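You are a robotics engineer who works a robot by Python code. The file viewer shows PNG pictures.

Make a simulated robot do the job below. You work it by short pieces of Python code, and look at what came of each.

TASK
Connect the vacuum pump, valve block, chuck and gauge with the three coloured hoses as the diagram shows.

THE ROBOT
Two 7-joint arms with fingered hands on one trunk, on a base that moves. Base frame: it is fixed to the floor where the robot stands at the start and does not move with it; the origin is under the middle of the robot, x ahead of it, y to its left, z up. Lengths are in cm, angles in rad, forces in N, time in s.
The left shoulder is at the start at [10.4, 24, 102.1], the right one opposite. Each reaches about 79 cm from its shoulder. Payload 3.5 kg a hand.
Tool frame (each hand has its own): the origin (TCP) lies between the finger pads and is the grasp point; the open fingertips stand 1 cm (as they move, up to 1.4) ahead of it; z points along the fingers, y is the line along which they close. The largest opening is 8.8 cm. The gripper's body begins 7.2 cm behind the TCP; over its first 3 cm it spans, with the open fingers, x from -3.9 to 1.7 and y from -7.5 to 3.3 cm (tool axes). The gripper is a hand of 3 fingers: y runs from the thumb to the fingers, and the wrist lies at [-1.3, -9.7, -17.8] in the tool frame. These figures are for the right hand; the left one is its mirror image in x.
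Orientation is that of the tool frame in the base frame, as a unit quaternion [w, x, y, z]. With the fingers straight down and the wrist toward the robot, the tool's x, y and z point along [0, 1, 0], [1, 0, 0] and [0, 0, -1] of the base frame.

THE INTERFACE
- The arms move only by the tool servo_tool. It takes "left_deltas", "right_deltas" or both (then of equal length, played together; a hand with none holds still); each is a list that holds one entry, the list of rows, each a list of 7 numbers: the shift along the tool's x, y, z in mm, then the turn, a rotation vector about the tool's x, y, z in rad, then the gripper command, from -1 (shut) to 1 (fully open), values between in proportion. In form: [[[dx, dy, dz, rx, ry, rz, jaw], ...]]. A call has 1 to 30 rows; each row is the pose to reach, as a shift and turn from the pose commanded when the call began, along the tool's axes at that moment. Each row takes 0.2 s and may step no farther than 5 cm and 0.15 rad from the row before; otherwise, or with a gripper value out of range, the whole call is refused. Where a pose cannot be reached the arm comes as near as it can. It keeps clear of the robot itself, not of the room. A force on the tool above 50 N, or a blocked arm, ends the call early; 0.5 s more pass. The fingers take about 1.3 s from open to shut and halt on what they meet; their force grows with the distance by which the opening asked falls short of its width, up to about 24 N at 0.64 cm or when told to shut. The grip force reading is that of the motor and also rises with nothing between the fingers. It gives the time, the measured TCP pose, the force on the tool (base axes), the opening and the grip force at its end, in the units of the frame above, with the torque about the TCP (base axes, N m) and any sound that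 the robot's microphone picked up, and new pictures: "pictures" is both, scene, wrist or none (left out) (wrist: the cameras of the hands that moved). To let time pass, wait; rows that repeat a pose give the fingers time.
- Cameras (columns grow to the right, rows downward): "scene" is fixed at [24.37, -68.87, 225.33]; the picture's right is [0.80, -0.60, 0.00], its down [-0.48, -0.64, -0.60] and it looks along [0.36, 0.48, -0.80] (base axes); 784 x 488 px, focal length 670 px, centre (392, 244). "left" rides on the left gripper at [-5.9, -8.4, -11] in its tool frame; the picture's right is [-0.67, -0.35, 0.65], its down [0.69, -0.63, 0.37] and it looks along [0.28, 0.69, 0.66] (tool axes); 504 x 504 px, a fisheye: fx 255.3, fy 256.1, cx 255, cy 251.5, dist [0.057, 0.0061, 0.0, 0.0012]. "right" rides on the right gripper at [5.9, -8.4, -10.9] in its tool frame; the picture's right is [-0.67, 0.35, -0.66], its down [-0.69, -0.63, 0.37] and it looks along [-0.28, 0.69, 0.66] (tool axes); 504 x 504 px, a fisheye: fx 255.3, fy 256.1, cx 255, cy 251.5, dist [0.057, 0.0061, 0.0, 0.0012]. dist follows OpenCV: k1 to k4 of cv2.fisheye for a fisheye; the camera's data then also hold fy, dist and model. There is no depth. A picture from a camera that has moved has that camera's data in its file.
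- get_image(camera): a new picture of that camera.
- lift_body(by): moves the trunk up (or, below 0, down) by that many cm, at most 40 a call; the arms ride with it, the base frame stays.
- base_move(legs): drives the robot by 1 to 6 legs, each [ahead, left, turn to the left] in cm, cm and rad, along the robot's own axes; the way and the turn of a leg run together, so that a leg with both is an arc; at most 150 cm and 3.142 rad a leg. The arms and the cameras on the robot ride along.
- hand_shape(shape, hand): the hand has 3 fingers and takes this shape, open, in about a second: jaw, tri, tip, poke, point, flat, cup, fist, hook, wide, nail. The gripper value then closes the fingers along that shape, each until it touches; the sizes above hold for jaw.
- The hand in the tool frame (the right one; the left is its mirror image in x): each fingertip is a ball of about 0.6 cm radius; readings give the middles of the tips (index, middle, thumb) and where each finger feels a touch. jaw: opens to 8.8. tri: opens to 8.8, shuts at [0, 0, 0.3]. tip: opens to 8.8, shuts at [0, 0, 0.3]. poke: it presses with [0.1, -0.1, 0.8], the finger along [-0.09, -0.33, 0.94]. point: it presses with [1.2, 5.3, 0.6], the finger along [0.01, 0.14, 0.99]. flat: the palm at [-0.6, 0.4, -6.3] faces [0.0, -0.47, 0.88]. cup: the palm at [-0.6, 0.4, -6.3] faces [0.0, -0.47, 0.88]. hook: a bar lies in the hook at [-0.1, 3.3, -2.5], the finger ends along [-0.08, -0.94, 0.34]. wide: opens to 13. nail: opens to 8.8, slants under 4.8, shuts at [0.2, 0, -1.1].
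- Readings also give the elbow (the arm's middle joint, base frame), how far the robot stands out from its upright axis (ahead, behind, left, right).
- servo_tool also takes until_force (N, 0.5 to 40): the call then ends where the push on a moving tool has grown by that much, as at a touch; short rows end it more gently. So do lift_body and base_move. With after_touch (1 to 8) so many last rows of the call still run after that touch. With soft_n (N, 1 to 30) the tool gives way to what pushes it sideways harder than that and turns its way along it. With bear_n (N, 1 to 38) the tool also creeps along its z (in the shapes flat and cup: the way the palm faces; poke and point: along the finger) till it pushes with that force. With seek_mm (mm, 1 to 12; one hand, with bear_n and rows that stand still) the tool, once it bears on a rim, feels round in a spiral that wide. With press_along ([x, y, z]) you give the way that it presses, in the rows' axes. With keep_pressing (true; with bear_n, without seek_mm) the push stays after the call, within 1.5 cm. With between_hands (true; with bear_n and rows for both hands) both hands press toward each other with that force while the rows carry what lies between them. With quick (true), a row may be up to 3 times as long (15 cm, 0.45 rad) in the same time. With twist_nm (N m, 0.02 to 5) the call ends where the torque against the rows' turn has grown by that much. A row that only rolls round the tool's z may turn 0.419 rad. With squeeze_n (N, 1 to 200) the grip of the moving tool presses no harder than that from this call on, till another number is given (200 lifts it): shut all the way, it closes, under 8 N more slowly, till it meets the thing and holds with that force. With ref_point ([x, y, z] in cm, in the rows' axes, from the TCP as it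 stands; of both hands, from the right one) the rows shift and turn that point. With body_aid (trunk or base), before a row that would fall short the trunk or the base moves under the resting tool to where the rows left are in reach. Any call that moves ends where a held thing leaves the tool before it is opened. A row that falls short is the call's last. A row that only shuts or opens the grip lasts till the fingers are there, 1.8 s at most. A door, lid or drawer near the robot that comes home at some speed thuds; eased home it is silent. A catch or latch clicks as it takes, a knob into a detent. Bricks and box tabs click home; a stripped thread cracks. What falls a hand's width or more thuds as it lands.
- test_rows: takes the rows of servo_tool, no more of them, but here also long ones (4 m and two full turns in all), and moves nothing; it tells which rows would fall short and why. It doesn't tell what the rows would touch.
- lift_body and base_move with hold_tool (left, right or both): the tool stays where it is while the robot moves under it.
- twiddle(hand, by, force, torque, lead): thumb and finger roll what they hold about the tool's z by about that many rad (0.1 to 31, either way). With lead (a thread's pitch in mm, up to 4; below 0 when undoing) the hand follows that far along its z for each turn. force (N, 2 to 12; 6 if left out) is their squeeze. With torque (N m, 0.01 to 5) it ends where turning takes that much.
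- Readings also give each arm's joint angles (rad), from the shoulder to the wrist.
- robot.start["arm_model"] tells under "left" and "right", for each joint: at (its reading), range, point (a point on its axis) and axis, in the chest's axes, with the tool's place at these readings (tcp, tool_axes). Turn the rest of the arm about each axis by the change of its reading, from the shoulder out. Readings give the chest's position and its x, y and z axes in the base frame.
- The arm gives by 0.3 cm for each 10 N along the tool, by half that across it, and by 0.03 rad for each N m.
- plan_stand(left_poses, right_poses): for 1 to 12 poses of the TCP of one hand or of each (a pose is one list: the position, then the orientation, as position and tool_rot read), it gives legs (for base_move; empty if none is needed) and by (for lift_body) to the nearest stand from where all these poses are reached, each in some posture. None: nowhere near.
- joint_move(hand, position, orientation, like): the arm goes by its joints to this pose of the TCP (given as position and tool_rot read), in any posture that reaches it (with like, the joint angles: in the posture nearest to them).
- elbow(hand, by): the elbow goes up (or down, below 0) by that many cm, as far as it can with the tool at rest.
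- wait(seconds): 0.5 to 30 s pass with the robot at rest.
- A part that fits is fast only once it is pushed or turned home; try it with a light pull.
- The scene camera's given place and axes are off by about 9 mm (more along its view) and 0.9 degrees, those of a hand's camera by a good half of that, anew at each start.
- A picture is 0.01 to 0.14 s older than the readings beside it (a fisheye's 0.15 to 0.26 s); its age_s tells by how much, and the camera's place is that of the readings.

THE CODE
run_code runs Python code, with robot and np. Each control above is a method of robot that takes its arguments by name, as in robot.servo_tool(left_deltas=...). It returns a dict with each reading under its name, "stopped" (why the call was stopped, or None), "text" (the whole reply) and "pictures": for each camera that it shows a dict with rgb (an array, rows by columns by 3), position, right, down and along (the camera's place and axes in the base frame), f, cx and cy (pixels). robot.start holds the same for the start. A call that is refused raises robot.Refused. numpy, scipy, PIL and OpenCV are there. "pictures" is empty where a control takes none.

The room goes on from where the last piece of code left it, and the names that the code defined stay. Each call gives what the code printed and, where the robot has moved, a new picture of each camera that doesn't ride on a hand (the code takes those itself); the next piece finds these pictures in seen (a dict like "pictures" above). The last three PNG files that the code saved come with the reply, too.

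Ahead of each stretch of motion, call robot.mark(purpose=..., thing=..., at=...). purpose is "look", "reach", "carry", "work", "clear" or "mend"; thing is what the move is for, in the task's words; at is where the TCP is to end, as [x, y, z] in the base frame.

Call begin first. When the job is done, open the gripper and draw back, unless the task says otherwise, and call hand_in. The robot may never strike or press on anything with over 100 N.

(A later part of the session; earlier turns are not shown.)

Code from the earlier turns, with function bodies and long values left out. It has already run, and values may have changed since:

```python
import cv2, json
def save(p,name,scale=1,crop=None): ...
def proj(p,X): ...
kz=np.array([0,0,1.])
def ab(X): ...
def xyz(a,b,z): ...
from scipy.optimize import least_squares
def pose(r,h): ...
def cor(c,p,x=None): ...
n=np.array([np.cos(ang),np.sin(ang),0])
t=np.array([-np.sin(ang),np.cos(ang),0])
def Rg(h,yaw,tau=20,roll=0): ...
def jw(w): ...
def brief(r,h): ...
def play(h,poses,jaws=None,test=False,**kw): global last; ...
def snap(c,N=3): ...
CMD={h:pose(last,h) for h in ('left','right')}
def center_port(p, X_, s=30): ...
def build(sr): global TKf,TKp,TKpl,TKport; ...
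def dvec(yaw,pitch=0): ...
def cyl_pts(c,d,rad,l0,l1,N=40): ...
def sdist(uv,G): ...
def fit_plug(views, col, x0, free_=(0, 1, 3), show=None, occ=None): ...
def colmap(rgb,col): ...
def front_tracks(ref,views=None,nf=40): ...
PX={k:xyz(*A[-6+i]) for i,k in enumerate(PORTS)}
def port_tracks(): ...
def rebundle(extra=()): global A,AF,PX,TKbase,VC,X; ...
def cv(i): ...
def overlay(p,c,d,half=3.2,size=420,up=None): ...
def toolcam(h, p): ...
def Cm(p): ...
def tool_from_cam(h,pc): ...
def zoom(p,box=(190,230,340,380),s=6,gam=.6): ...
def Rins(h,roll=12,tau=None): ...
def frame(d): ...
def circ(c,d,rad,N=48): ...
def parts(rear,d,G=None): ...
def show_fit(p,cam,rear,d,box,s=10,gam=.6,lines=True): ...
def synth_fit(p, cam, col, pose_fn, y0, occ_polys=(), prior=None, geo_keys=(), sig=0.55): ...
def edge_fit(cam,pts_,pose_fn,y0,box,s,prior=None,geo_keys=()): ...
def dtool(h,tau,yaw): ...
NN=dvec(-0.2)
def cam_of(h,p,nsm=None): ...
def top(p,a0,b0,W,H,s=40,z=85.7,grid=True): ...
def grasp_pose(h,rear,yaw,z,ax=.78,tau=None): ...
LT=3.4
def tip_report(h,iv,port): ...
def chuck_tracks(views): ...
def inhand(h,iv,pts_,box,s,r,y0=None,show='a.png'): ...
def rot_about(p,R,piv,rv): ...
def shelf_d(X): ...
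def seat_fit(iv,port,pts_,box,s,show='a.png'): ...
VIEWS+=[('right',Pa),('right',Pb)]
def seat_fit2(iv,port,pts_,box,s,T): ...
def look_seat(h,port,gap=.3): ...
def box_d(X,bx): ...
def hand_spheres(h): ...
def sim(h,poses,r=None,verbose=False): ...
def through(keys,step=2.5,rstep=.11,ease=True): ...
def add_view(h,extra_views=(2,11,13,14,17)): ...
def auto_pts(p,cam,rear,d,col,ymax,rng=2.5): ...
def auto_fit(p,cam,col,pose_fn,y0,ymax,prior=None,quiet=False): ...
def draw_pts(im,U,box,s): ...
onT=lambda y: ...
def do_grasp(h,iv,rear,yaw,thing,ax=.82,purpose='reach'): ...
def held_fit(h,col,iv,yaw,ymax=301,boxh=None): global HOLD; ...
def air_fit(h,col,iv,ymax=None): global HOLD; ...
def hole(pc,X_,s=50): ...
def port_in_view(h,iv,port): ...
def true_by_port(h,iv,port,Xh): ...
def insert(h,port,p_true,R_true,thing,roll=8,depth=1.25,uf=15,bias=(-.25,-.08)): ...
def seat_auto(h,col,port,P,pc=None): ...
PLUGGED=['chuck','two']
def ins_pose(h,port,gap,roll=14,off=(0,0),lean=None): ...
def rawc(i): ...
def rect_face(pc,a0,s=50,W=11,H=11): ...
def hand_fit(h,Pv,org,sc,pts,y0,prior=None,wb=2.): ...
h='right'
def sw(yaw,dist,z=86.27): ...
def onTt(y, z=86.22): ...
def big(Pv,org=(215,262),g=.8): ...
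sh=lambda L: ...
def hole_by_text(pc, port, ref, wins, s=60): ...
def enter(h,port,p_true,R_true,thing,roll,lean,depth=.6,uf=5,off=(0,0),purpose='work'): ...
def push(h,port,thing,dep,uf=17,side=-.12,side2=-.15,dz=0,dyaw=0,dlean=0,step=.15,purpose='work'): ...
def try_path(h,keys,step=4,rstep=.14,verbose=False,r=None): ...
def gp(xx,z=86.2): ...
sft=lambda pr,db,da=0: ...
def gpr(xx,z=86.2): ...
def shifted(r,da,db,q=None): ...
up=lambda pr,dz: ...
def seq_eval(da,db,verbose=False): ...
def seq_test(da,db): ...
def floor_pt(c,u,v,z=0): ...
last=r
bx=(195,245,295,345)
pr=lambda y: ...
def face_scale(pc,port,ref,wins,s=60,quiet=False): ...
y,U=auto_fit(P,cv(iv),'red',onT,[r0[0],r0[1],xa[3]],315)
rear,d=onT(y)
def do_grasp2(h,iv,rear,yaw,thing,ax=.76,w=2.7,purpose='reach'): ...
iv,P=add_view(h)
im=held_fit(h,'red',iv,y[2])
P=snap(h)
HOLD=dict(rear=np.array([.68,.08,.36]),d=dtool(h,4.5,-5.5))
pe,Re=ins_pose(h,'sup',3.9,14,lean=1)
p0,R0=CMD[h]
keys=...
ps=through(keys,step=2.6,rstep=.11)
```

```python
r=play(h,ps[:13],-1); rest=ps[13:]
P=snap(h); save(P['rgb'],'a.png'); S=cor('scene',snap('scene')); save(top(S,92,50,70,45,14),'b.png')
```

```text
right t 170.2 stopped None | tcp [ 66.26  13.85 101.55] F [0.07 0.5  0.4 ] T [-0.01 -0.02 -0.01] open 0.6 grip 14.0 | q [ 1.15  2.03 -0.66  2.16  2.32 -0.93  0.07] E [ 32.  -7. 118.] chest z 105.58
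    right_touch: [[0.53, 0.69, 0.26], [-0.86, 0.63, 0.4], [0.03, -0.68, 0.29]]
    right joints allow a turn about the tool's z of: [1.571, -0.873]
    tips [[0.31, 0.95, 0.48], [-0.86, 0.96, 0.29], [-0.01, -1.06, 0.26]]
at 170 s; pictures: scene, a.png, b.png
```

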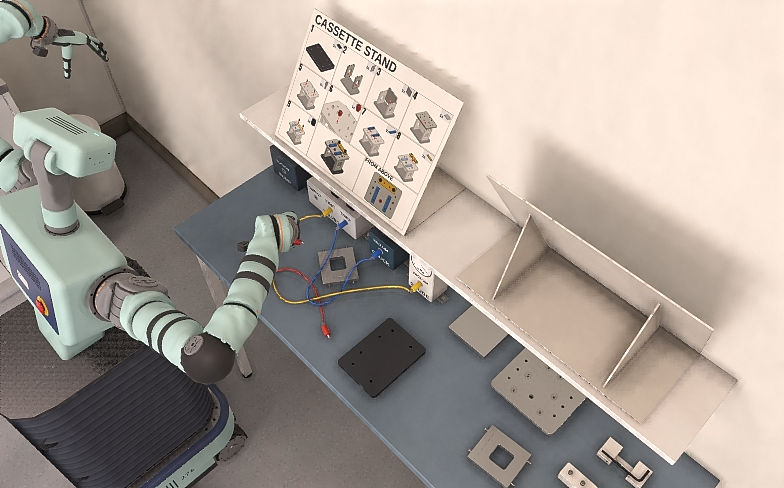

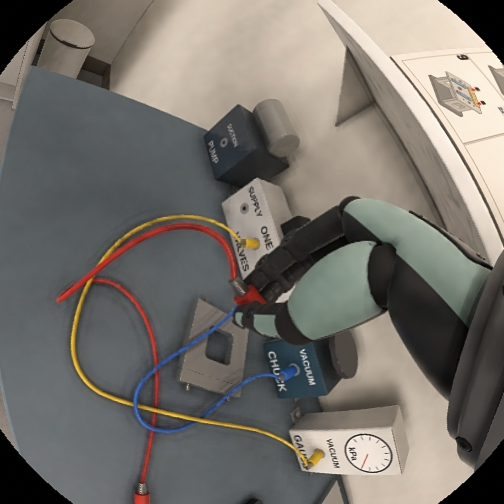

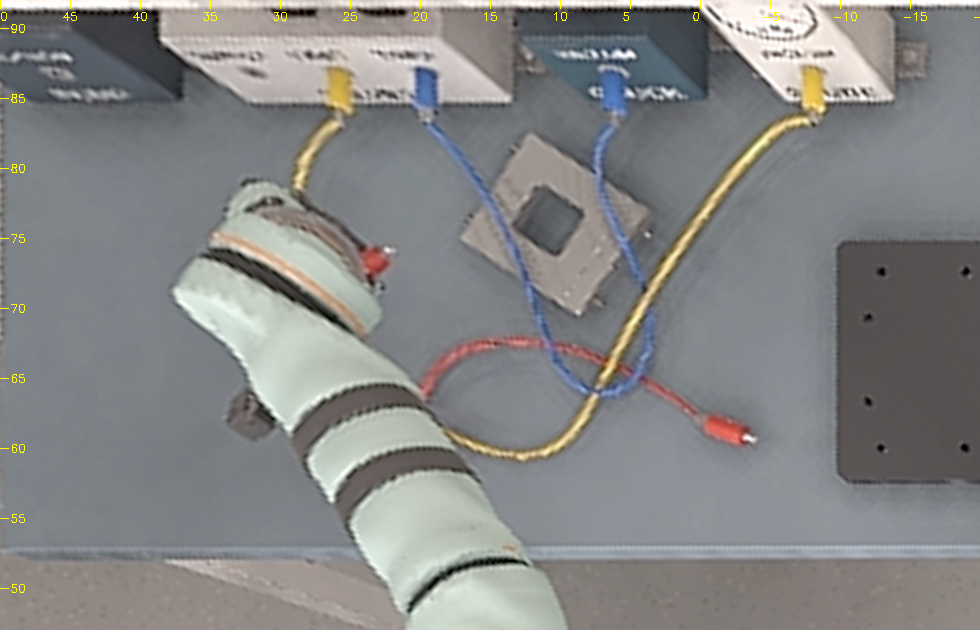

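```python
r=play(h,rest,-1)
iv,P=add_view(h)
Xh,im2=port_in_view(h,iv,'sup'); save(im2,'c.png'); save(np.hstack([big(VIEWS[iv-1][1]),big(P)]),'a.png'); save(P['rgb'],'b.png')
```

```text
right t 172.9 stopped None | tcp [78.16 29.08 89.86] F [-0.31 -0.06  0.4 ] T [ 0.03 -0.   -0.02] open 0.6 grip 14.6 | q [ 1.27  1.02 -0.74  1.45  2.49 -1.45 -0.73] E [ 54.   1. 100.] chest z 105.59
    right_touch: [[0.5, 0.54, 0.33], [-0.76, 0.56, 0.41], [0.02, -0.82, 0.38]]
    right joints allow a turn about the tool's z of: [2.618, -0.873]
    tips [[0.31, 0.95, 0.48], [-0.86, 0.96, 0.29], [-0.01, -1.06, 0.26]]
view 56 tracks 5 true tcp [78.   29.12 89.82] true-cmd [-0.2   0.18 -0.06] rot [ 0.39 -0.    0.29]
hole seen [84.85 29.07 89.55] map [84.85 29.03 89.54]
at 173 s; pictures: scene, c.png, a.png, b.png
```

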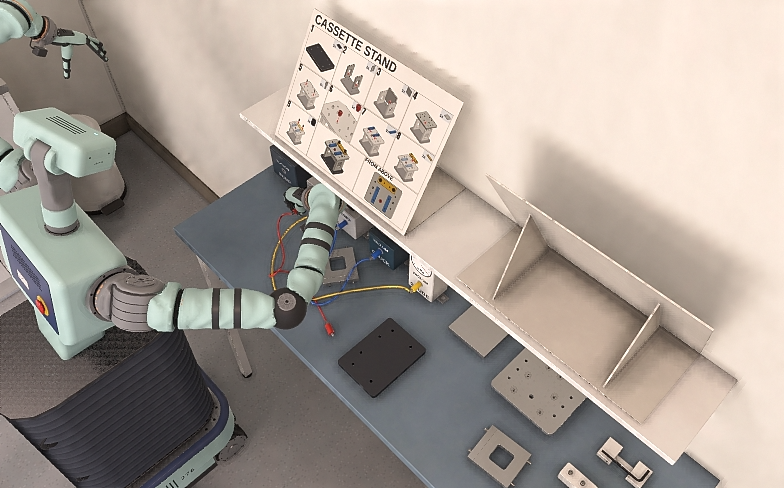

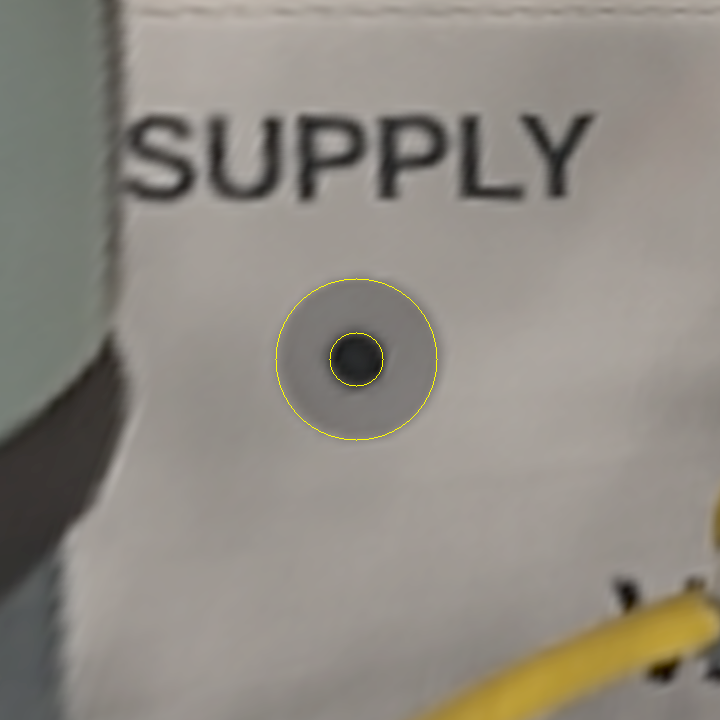

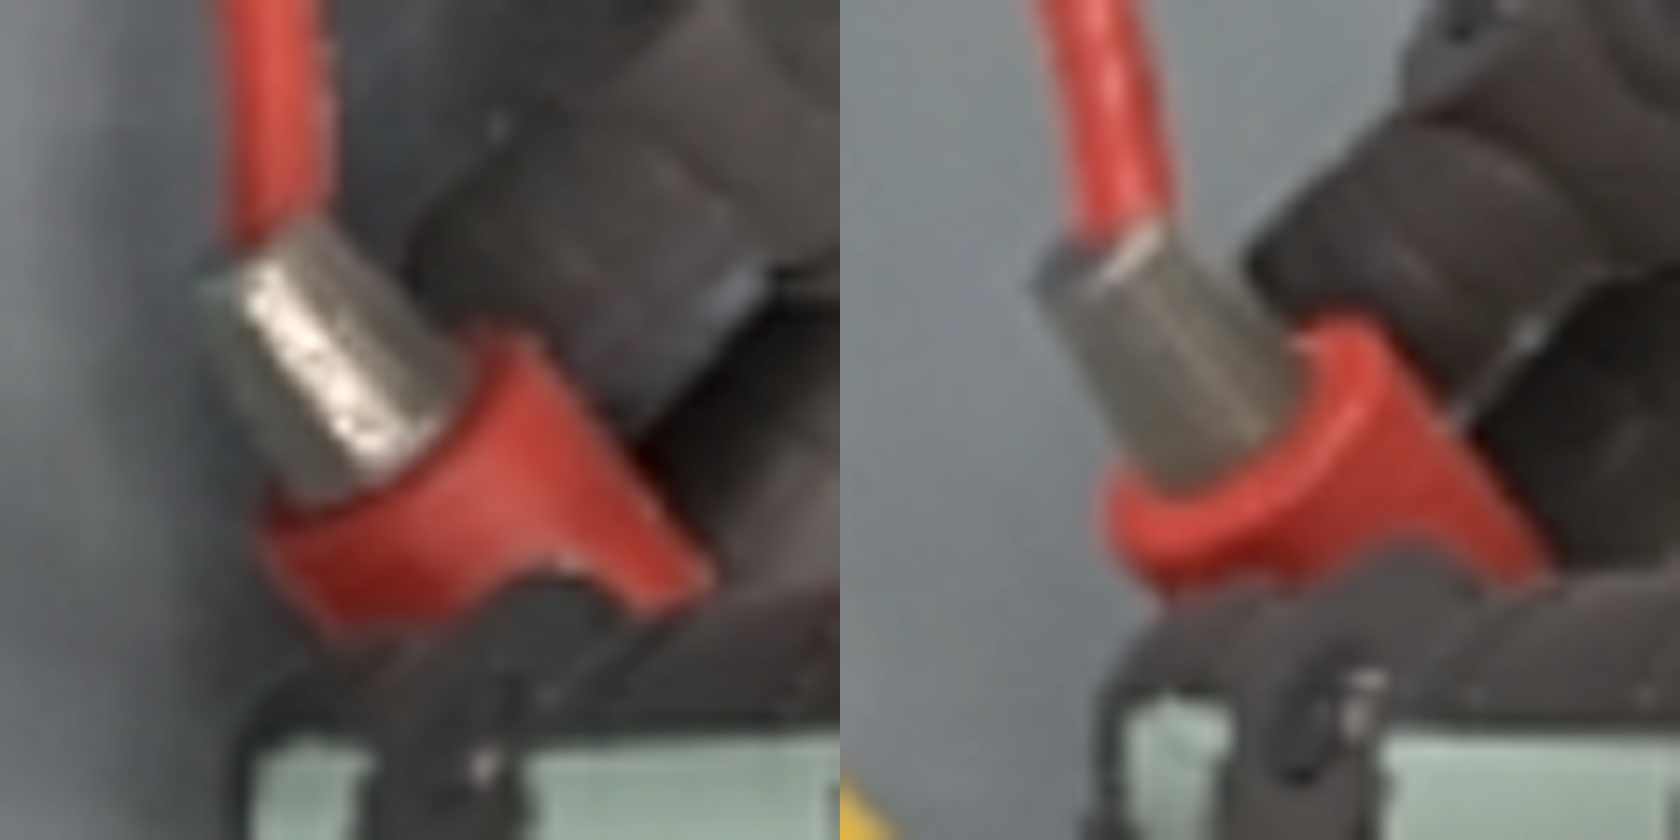

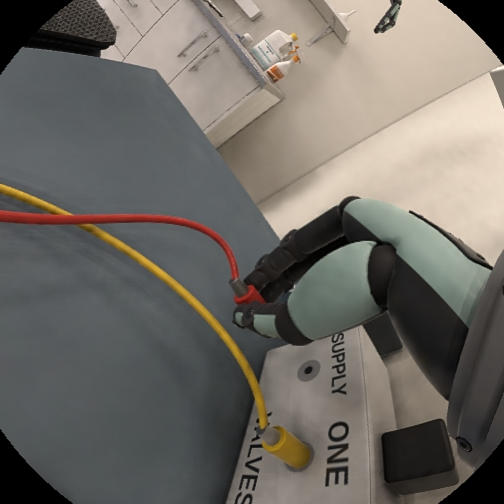

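```python
p56=dict(bend=[(258,252)],ring=sh([(1103,500),(1112,540),(1150,565),(1195,560),(1265,520),(1340,450),(1385,385),(1385,345),(1360,318),(1320,318),(1290,338)]),side=sh([(1410,380),(1480,470),(1548,565),(1135,572),(1165,602)]),base=sh([(1128,465),(1160,495),(1200,495),(1255,462),(1302,410),(1315,370),(1298,345)]))
r56,d56,i56=hand_fit(h,VIEWS[56][1],(215,262),14,p56,[.7,0,.4,5,-4],prior=lambda y:[(y[1]+abs(y[0])*np.radians(y[4])+.03)/.05])
H_=dict(HOLD); HOLD=dict(rear=r56,d=d56); i2=air_fit(h,'red',iv); HOLD=H_
save(np.hstack([i56,i2]),'a.png')
W2=[(2.2,0,3.0,1.4),(0,-2.8,3.0,1.4),(1.1,-1.1,1.1,-1.1),(-4,-6,3.0,1.4),(-6,-8,3.0,1.4)]
print('raw tool',ab(tool_from_cam(h,rawc(56))[0]))
for ref in (14,17,48): 
    try: face_scale(rawc(56),'sup',ref,W2)
    except Exception as e: print(ref,e)
save(cv2.resize(seen['scene']['rgb'][190:350,230:390],None,fx=5,fy=5,interpolation=cv2.INTER_CUBIC),'b.png')
```

```text
y [ 0.64  0.03  0.36 10.03 -3.6   0.14] sd [0.03 0.04 0.06 1.09 0.97 0.11] rms 0.650589375754416 tip [-2.7  -0.18  0.96]
auto n {'sl': 23, 'barb': 13} rms 0.43 y [ 0.67  0.04  0.35  4.81 -6.16]
in tool rear [0.67 0.04 0.35] d [-0.99 -0.11  0.08] tip [-2.7  -0.32  0.63] | touch mid y -0.13 yaw 0.9
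raw tool [78.06 29.01 89.89]
  skip (2.2, 0, 3.0, 1.4) 0.6703603
  skip (1.1, -1.1, 1.1, -1.1) 0.64775497
ref 14 n 3 seen [84.85 29.19 89.61] scale 0.0000 res [0.] -> [84.85 29.19 89.61]
  skip (2.2, 0, 3.0, 1.4) 0.17536178
  skip (0, -2.8, 3.0, 1.4) 0.5667346
  skip (1.1, -1.1, 1.1, -1.1) 0.5809808
ref 17 n 2 seen [84.85 28.61 89.77] scale 0.0000 res [0.] -> [84.85 28.61 89.77]
  skip (2.2, 0, 3.0, 1.4) 0.20077306
  skip (1.1, -1.1, 1.1, -1.1) 0.61482906
ref 48 n 3 seen [84.85 29.04 89.63] scale -0.0026 res [0.02] -> [84.88 29.07 89.61]
at 173 s; pictures: a.png, b.png
```

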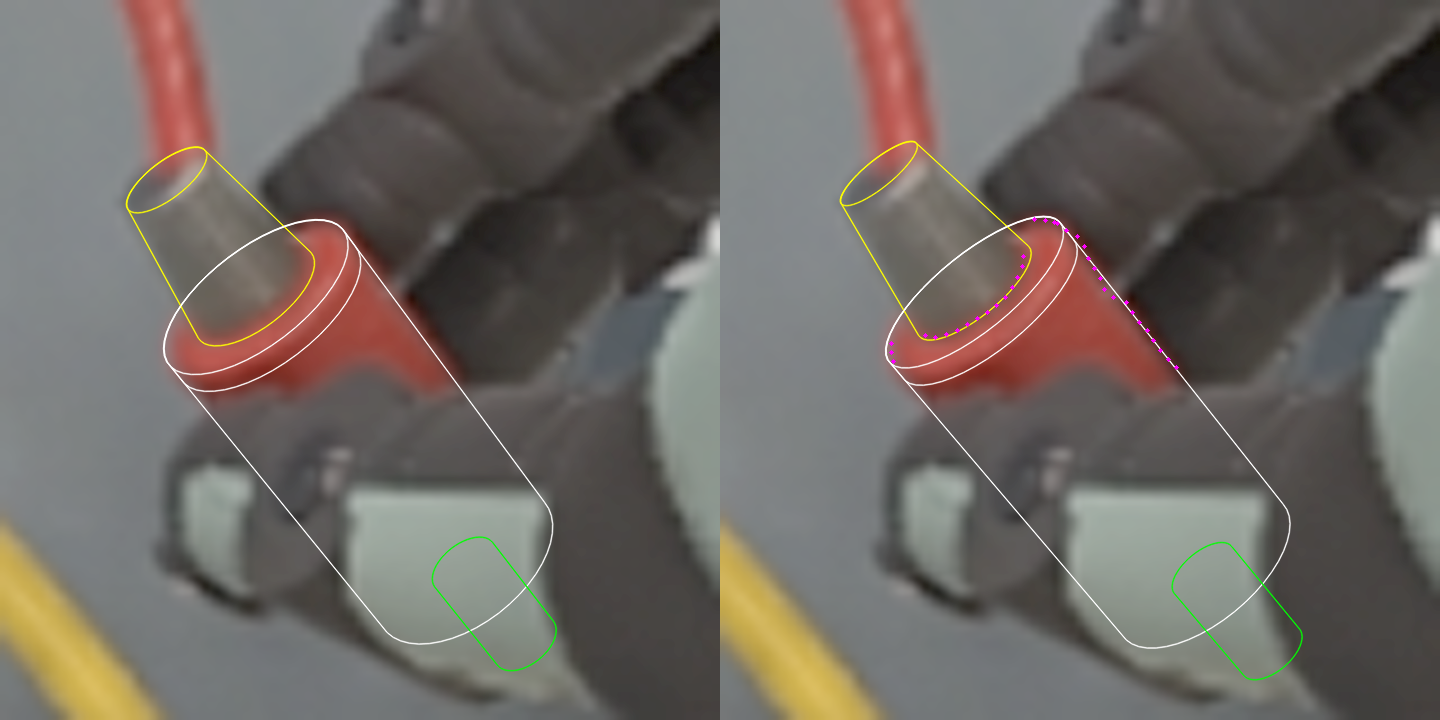

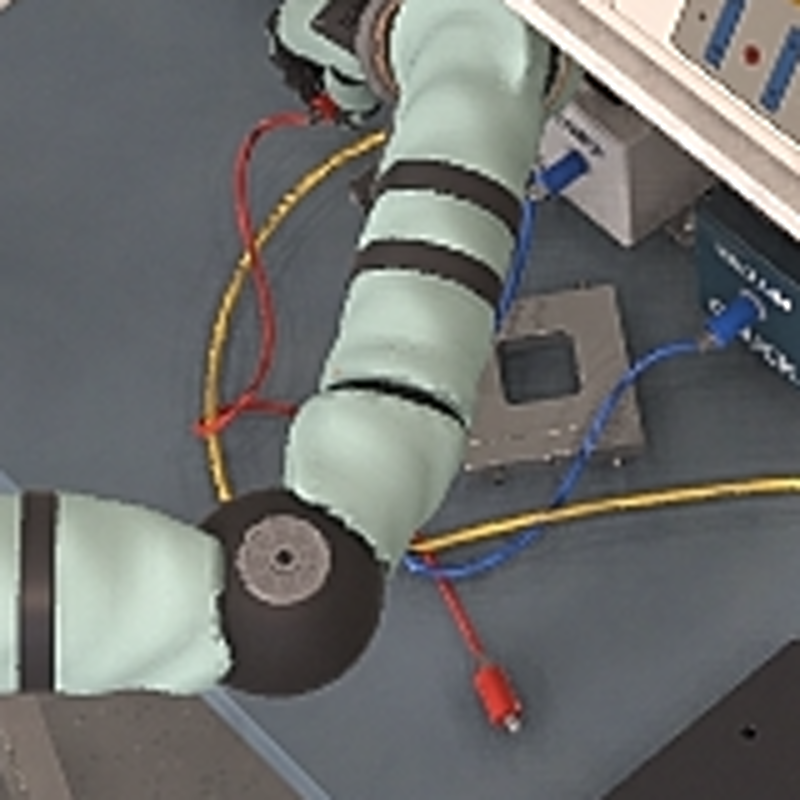

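```python
HOLD=dict(rear=np.array([.64,.04,.37]),d=dtool(h,8.1,-4.3)); print(HOLD['rear']+LT*HOLD['d'])
pc=rawc(56); pt,Rt=tool_from_cam(h,pc); Xg=hole(pc,PX['sup']+.01*n); print(ab(Xg),ab(PX['sup']),ab(pt),ab(pose(last,h)[0]))
p_true=pt-(Xg-PX['sup'])
r=enter(h,'sup',p_true,Rt,'red hose',14,1,depth=.72,uf=6,off=(-.03,0))
iv,P=add_view(h); save(np.hstack([big(VIEWS[56][1]),big(P)]),'a.png')
```

```text
[-2.72 -0.21  0.85]
[84.86 28.91 89.64] [84.85 29.03 89.54] [78.06 29.01 89.89] [78.16 29.08 89.86]
sim: rows 15 shelf 4.1 box (np.float64(0.67), 'valves', 9, 13) other arm 51.5 ik 0.00 elbow zmin 100 jmargin 0.39 end E [ 56.   4. 100.] W [ 82.  15. 105.] q [ 1.34  0.93 -0.75  1.26  2.45 -1.48 -0.8 ]
right t 176.7 stopped stopped in row 15 (right hand): the force on the tool changed by as much as was asked; the commanded pose now lies on the row's line, as far along as the tool got | tcp [82.43 28.92 90.  ] F [-2.83  0.68 -0.2 ] T [0.   0.01 0.01] open 0.61 grip 13.6 | q [ 1.34  0.95 -0.76  1.27  2.46 -1.46 -0.8 ] E [ 55.   4. 101.] chest z 105.51
    right_touch: [[0.58, 0.72, 0.28], [-0.94, 0.66, 0.39], [0.12, -0.7, 0.35]]
    right joints allow a turn about the tool's z of: [2.793, -1.047]
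    stopped in row 15 (right hand): the force on the tool changed by as much as was asked; the commanded pose now lies on the row's line, as far along as the tool got
    tips [[0.48, 0.94, 0.39], [-0.97, 0.95, 0.4], [0.09, -1.07, 0.37]]
nominal tip - port [ 0.41 -0.02  0.06] mean F [0. 0. 0.]
view 57 tracks 7 true tcp [82.48 28.9  89.99] true-cmd [ 0.04 -0.02 -0.01] rot [ 0.13 -0.17 -0.04]
at 177 s; pictures: scene, a.png
```

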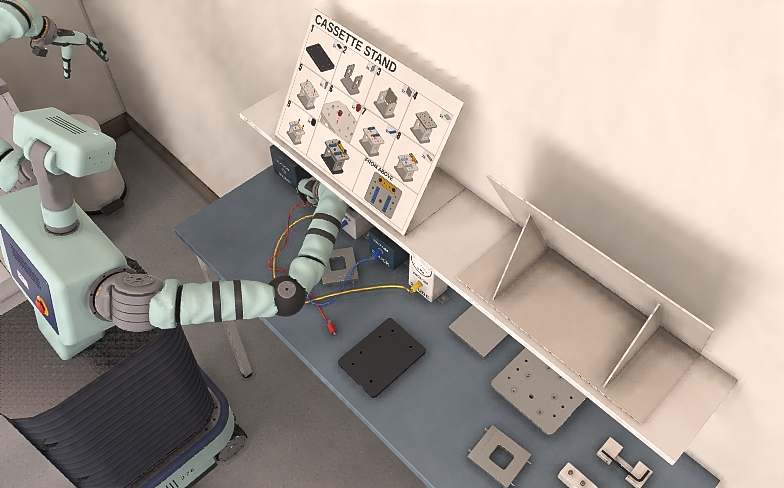

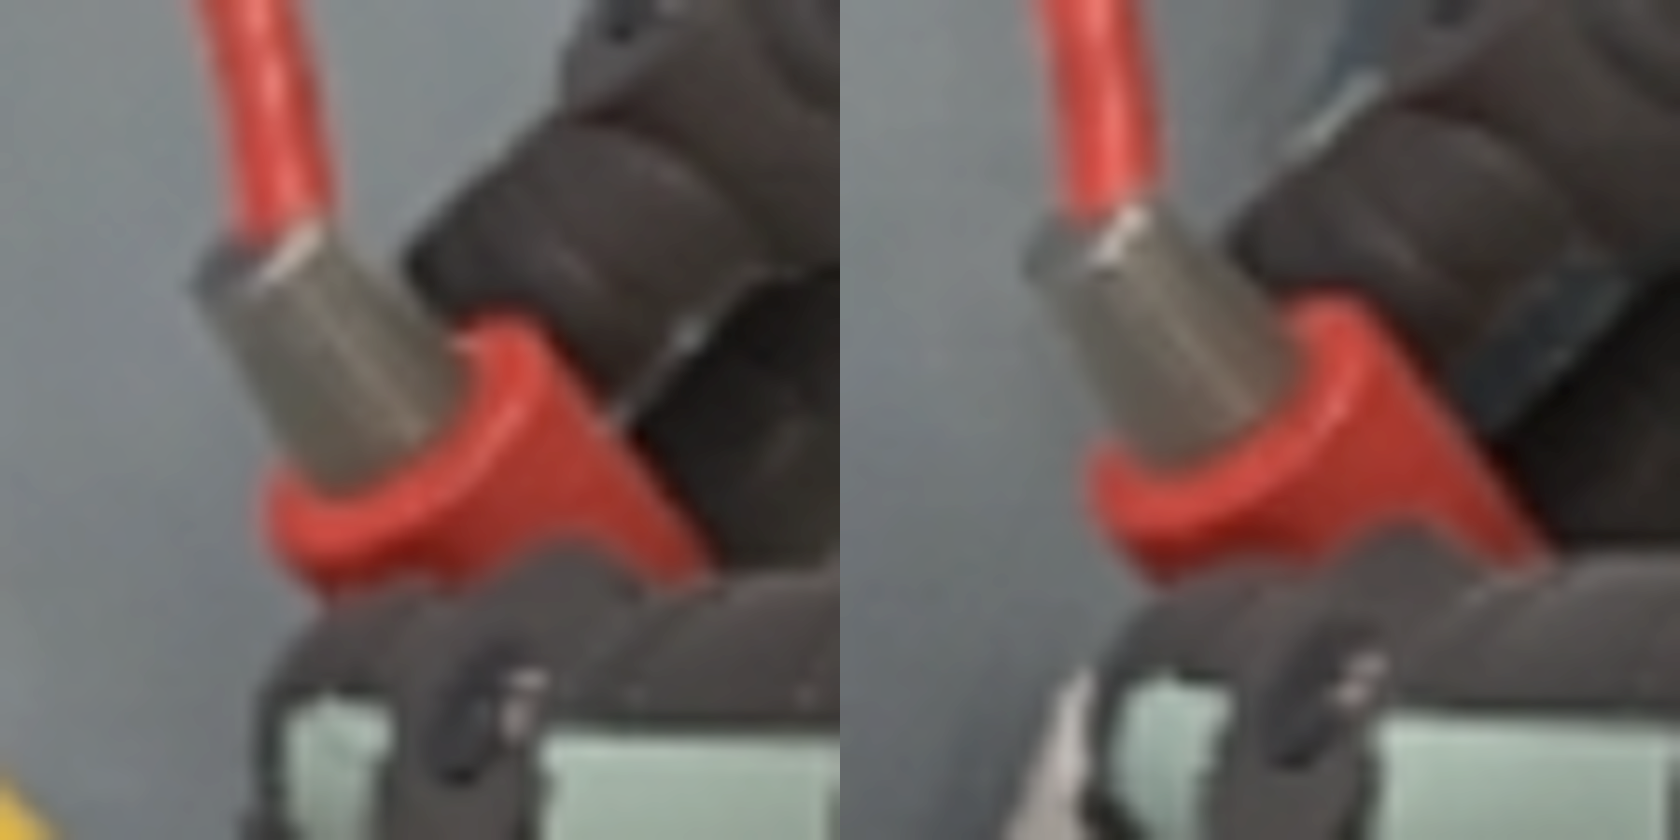

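```python
r=push(h,'sup','red hose',1.2,side=.0,side2=-.12,dz=0,dyaw=0,dlean=1)
P=snap(h); save(np.hstack([big(VIEWS[57][1],(210,255)),big(P,(210,255))]),'a.png')
```

```text
sim: rows 10 shelf 3.9 box (np.float64(-0.21), 'valves', 9, 7) other arm 53.0 ik 0.00 elbow zmin 100 jmargin 0.40 end E [ 56.   4. 100.] W [ 83.  15. 105.] q [ 1.37  0.92 -0.76  1.2   2.46 -1.48 -0.83]
right t 178.9 stopped None | tcp [83.33 28.82 90.11] F [-17.17   2.9   -0.2 ] T [0.04 0.   0.05] open 0.52 grip 13.8 | q [ 1.36  0.92 -0.76  1.2   2.46 -1.48 -0.84] E [ 56.   5. 101.] chest z 105.57
    right_touch: [[0.59, 0.77, 0.4], [-0.89, 0.59, 0.53], [0.3, -0.61, 0.32]]
    right joints allow a turn about the tool's z of: [2.793, -1.222]
    heard: snap
    tips [[0.62, 1.12, 0.39], [-0.89, 0.97, 0.42], [0.32, -0.94, 0.26]]
mean F [-17.07   3.41   0.71]
at 179 s; pictures: scene, a.png
```

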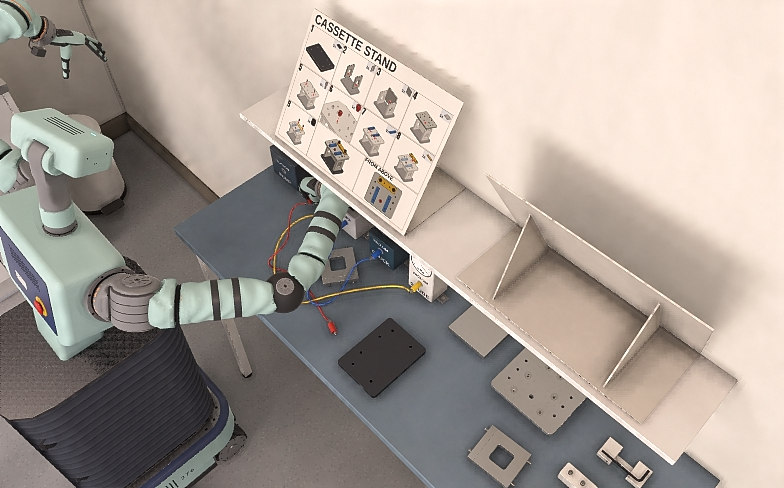

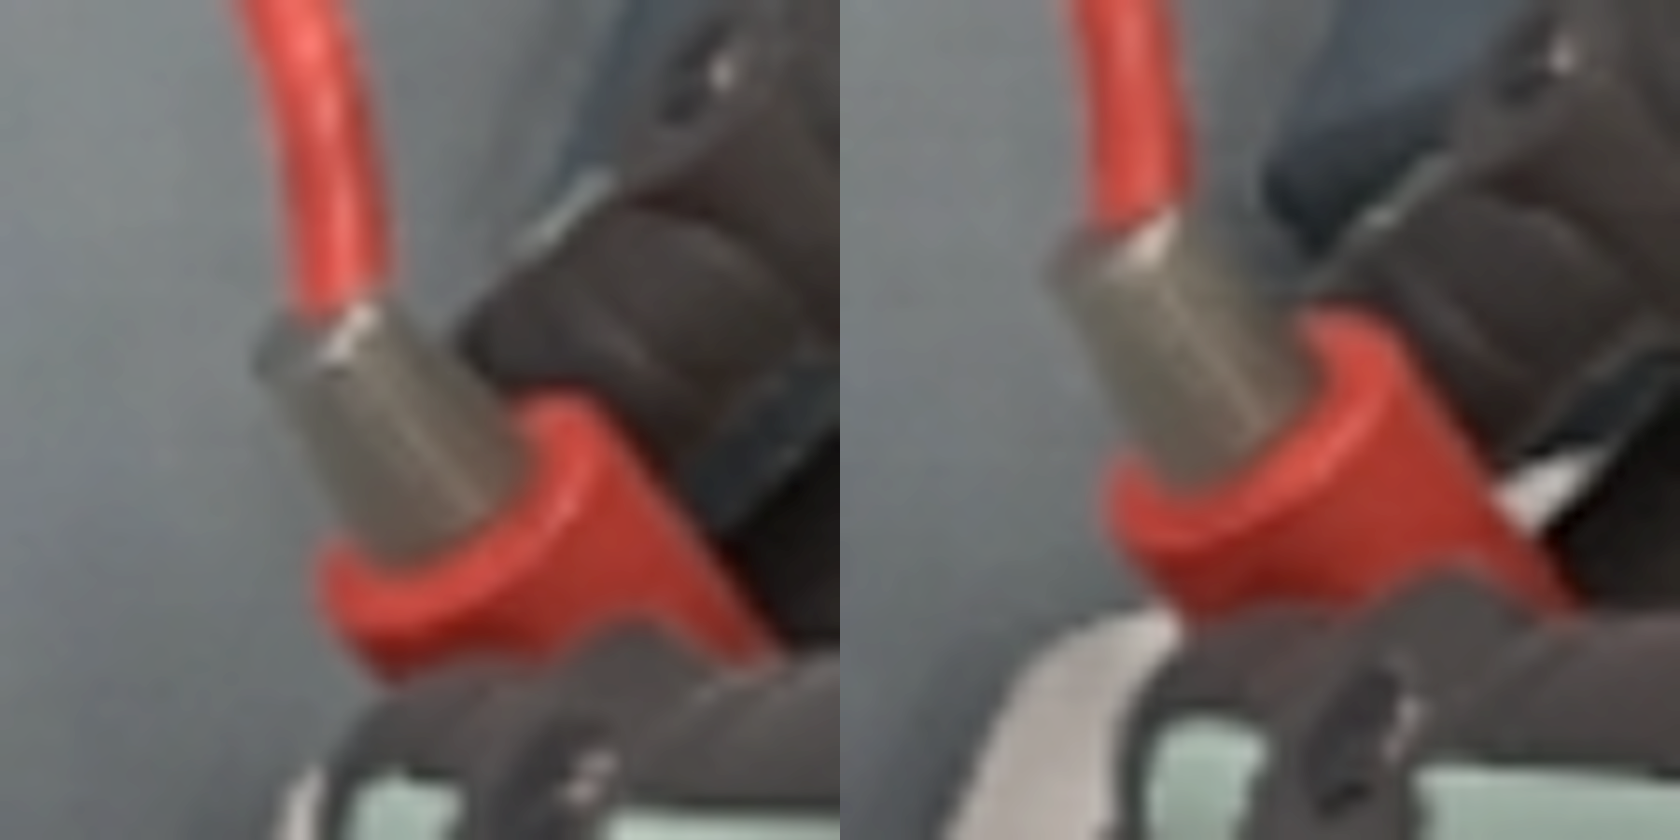

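```python
PLUGGED.append('sup')
S=cor('scene',seen['scene'])
f=lambda y:proj(S,xyz(y[0],y[1],85.7))-[331.3,327.5]; c0=least_squares(f,[60,0]).x; print(c0)
xb=fit_plug([S],'red',(c0[0],c0[1],85.7,-110),(0,1,3),show='b.png'); print(xb)
save(top(S,92,50,70,45,14),'a.png')
g,Rk=gpr(xb,87.45)
p0,R0=CMD[h]
rel=[(p0-.35*NN,R0),(p0-.65*NN+.08*t,R0),(p0-.7*NN+.08*t,R0),(p0-1.1*NN-.4*R0[:,2],R0)]
keys=[rel[-1],(xyz(80.3,28.6,91.9),Rg(h,-3,8,16)),(xyz(74.5,22,93.2),Rg(h,-24,6,12)),(xyz(66.5,6,93),Rg(h,-76,5,3)),(g+1.5*kz+.4*n+.7*t,Rg(h,xb[3]+3,5,0)),(g,Rk)]
ps=rel+through(keys,step=2.7,rstep=.125); jaws=[-1,-1]+[jw(2.7)]*(len(ps)-2)
sim(h,ps); tr=play(h,ps,jaws,test=True)
```

```text
[62.78 -2.34]
[  62.96   -2.21   85.7  -109.18    0.      0.7     2.6 ]
sim: rows 23 shelf 1.5 box (np.float64(0.14), 'valves', 9, 0) other arm 51.5 ik 0.00 elbow zmin 100 jmargin 0.25 end E [ 30.  -6. 119.] W [ 54.   2. 105.] q [ 0.83  2.16 -0.92  2.26  1.31 -0.87  1.47]
23 every row is in reach
right fingertips at the last pose, as now bent (base frame): [[64.0, 6.9, 87.0], [63.6, 5.5, 87.1], [61.9, 7.1, 87.1]]
at 179 s; pictures: scene, b.png, a.png
```

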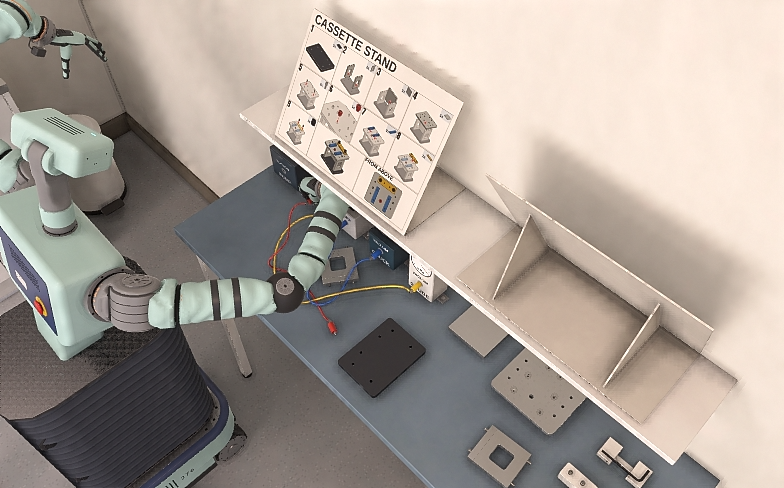

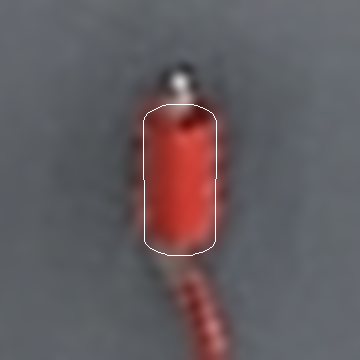

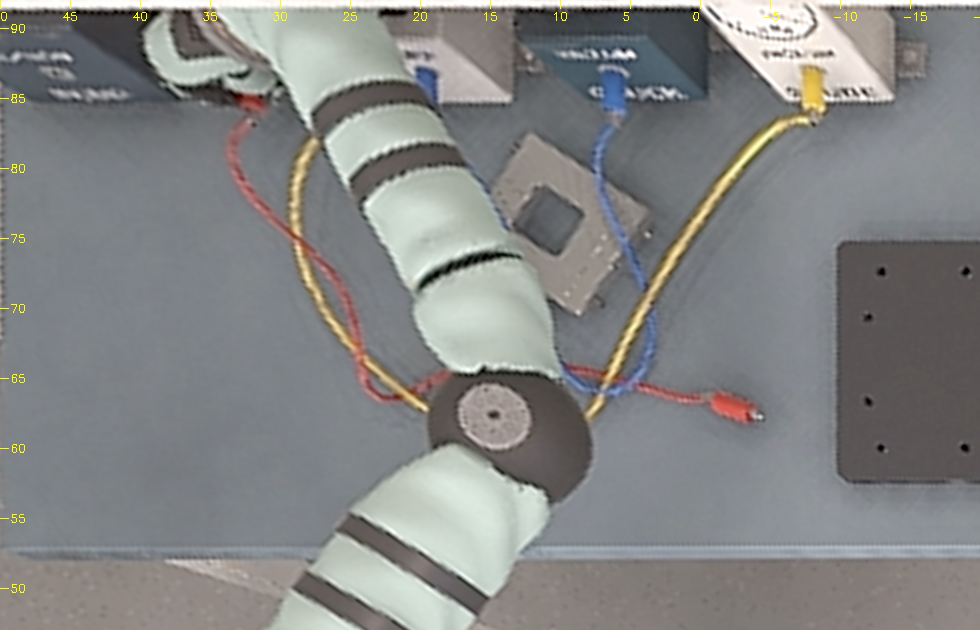

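```python
robot.mark(purpose='clear',thing='red hose',at=ps[6][0].round(1).tolist())
r=play(h,ps[:7],jaws[:7]); iv1,P1=add_view(h)
robot.mark(purpose='reach',thing='red hose',at=g.round(1).tolist())
r=play(h,ps[7:],jaws[7:])
iv,P=add_view(h)
r0=ab(xyz(*xb[:3])-1.3*dvec(xb[3]))
xx=fit_plug([cv(iv)],'red',xb[:4],(0,1)); r0=ab(xyz(*xx[:3])-1.3*dvec(xx[3]))
y,U=auto_fit(P,cv(iv),'red',onT,[r0[0],r0[1],xb[3]],315)
rear,d=onT(y); save(draw_pts(show_fit(P,cv(iv),rear,d,bx,8),U,bx,8),'b.png'); save(np.hstack([P1['rgb'],P['rgb']]),'a.png')
```

```text
right t 181.6 stopped None | tcp [77.52 26.75 92.66] F [-0.25 -0.37 -0.1 ] T [ 0.04 -0.01  0.  ] open 2.63 grip 0.1 | q [ 1.22  1.21 -0.72  1.69  2.29 -1.16 -0.47] E [ 50.  -3. 103.] chest z 105.65
    right joints allow a turn about the tool's z of: [2.269, -1.047]
    tips [[0.53, 2.01, 0.32], [-0.87, 1.8, 0.29], [0.02, -1.97, 0.25]]
view 58 tracks 10 true tcp [77.72 26.87 92.74] true-cmd [0.06 0.13 0.02] rot [ 0.02 -0.26 -0.22]
right t 185.3 stopped None | tcp [63.12 -1.86 87.52] F [ 0.19 -0.13  0.7 ] T [0.   0.   0.02] open 2.63 grip 0.0 | q [ 0.77  2.19 -0.88  2.26  1.28 -0.82  1.48] E [ 30.  -6. 120.] chest z 105.58
    right joints allow a turn about the tool's z of: [1.047, -0.175]
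    tips [[0.53, 2.01, 0.32], [-0.87, 1.8, 0.29], [0.02, -1.97, 0.25]]
view 59 tracks 0 true tcp [63.18 -1.91 87.39] true-cmd [ 0.05 -0.17 -0.06] rot [ 0.1  -0.11  0.12]
auto n {'sl': 31, 'barb': 1} rms 0.44 y [  63.72   -0.19 -111.15]
at 185 s; pictures: scene, b.png, a.png
```

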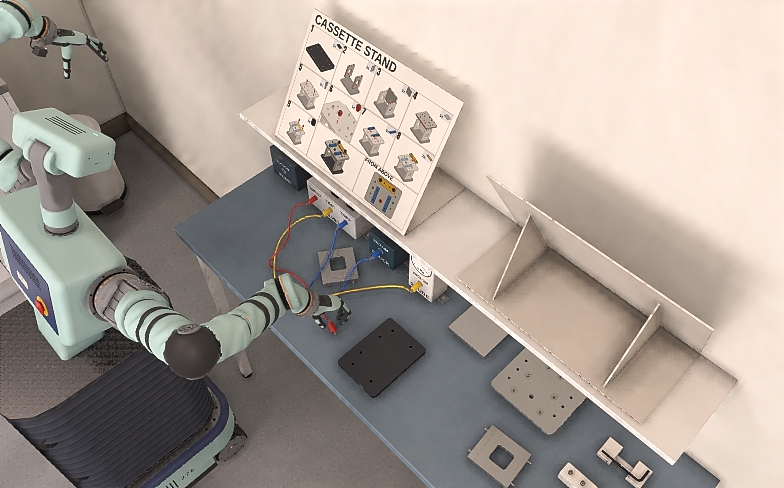

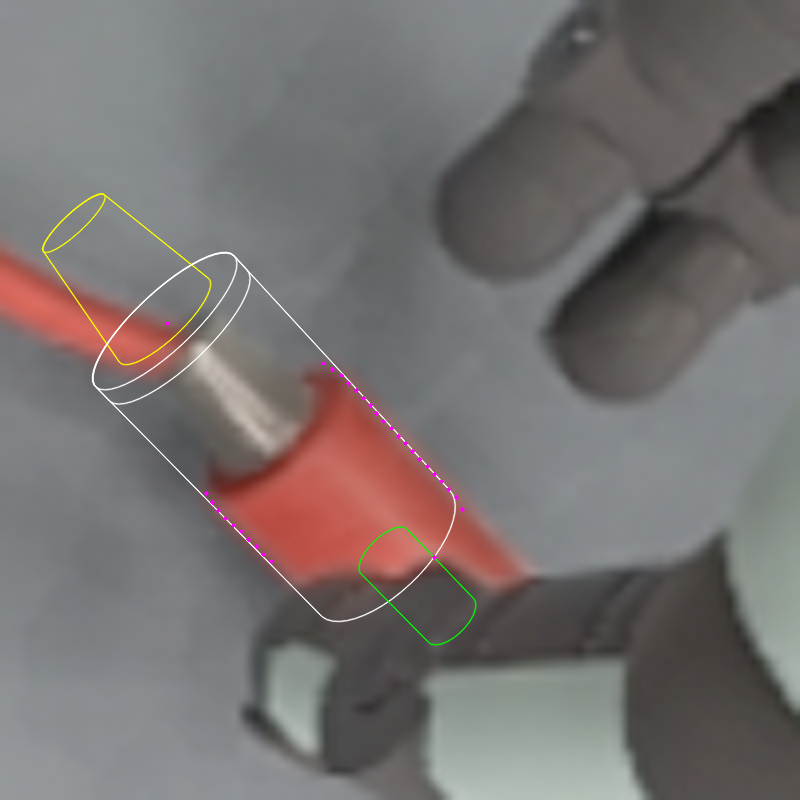

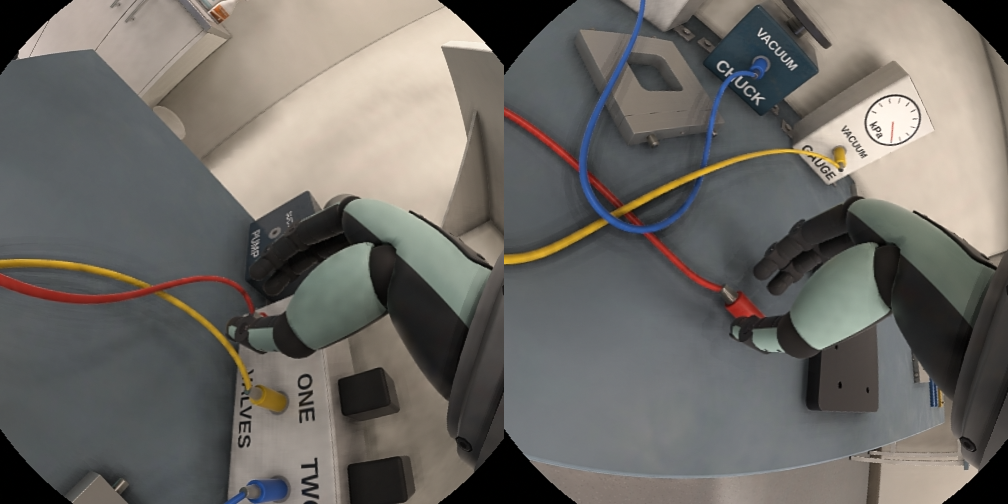

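```python
r0=ab(rear+1.17*d)
y,U=auto_fit(P,cv(iv),'red',onT,[r0[0],r0[1],y[2]],315)
rear,d=onT(y); save(draw_pts(show_fit(P,cv(iv),rear,d,bx,8),U,bx,8),'b.png')
```

```text
auto n {'sl': 40, 'barb': 13} rms 0.26 y [  63.28   -1.35 -111.48]
at 185 s; pictures: b.png
```

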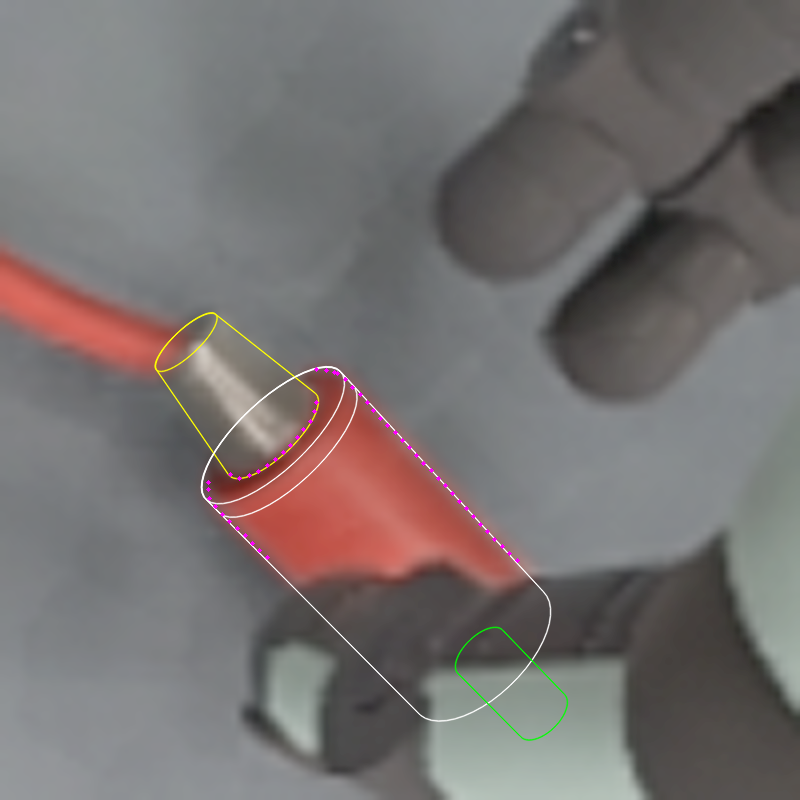

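```python
r=do_grasp2(h,iv,rear,y[2],'red hose',ax=.80)
iv,P=add_view(h); im=held_fit(h,'red',iv,y[2]); save(im,'b.png'); save(big(P),'a.png')
S=cor('scene',snap('scene')); save(top(S,92,50,70,45,14),'c.png')
```

```text
right t 186.3 stopped None | tcp [63.09 -2.06 86.06] F [-0.4   0.76  1.  ] T [-0.01  0.    0.03] open 2.63 grip 0.1 | q [ 0.75  2.15 -0.89  2.27  1.23 -0.87  1.58] E [ 31.  -7. 120.] chest z 105.57
    right joints allow a turn about the tool's z of: [1.047, -0.349]
    tips [[0.53, 2.01, 0.32], [-0.87, 1.8, 0.29], [0.02, -1.97, 0.25]]
right t 188.0 stopped None | tcp [63.09 -2.1  86.06] F [ 1.92 -0.76  5.3 ] T [ 0.01 -0.08 -0.02] open 0.89 grip 9.7 | q [ 0.75  2.15 -0.89  2.27  1.22 -0.86  1.58] E [ 31.  -7. 120.] chest z 105.58
    right_touch: [[0.83, 1.1, 1.01], [-0.99, 0.49, 0.45], [0.05, -0.78, 0.38]]
    right joints allow a turn about the tool's z of: [1.047, -0.349]
    tips [[0.48, 1.02, 0.5], [-1.09, 1.12, 0.4], [0.01, -1.4, 0.31]]
right t 188.7 stopped None | tcp [63.08 -2.05 86.03] F [-0.46  0.36  0.8 ] T [-0.   -0.02  0.02] open 0.72 grip 14.3 | q [ 0.75  2.15 -0.89  2.27  1.23 -0.87  1.58] E [ 31.  -7. 120.] chest z 105.57
    right_touch: [[0.43, 0.69, 0.44], [-0.95, 0.54, 0.37], [0.02, -0.66, 0.23]]
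    right joints allow a turn about the tool's z of: [1.047, -0.349]
    tips [[0.41, 0.98, 0.23], [-1.04, 0.93, 0.41], [0.0, -1.17, 0.32]]
view 60 tracks 0 true tcp [63.15 -2.07 86.24] true-cmd [0.14 0.03 0.06] rot [-0.03 -0.03  0.01]
auto n {'sl': 27, 'barb': 14} rms 0.22 y [  63.58   -1.48 -117.1 ]
in tool rear [0.76 0.19 0.48] d [-0.99 -0.1   0.09] | touch mid y -0.02 yaw -0.11
at 189 s; pictures: scene, b.png, a.png, c.png
```

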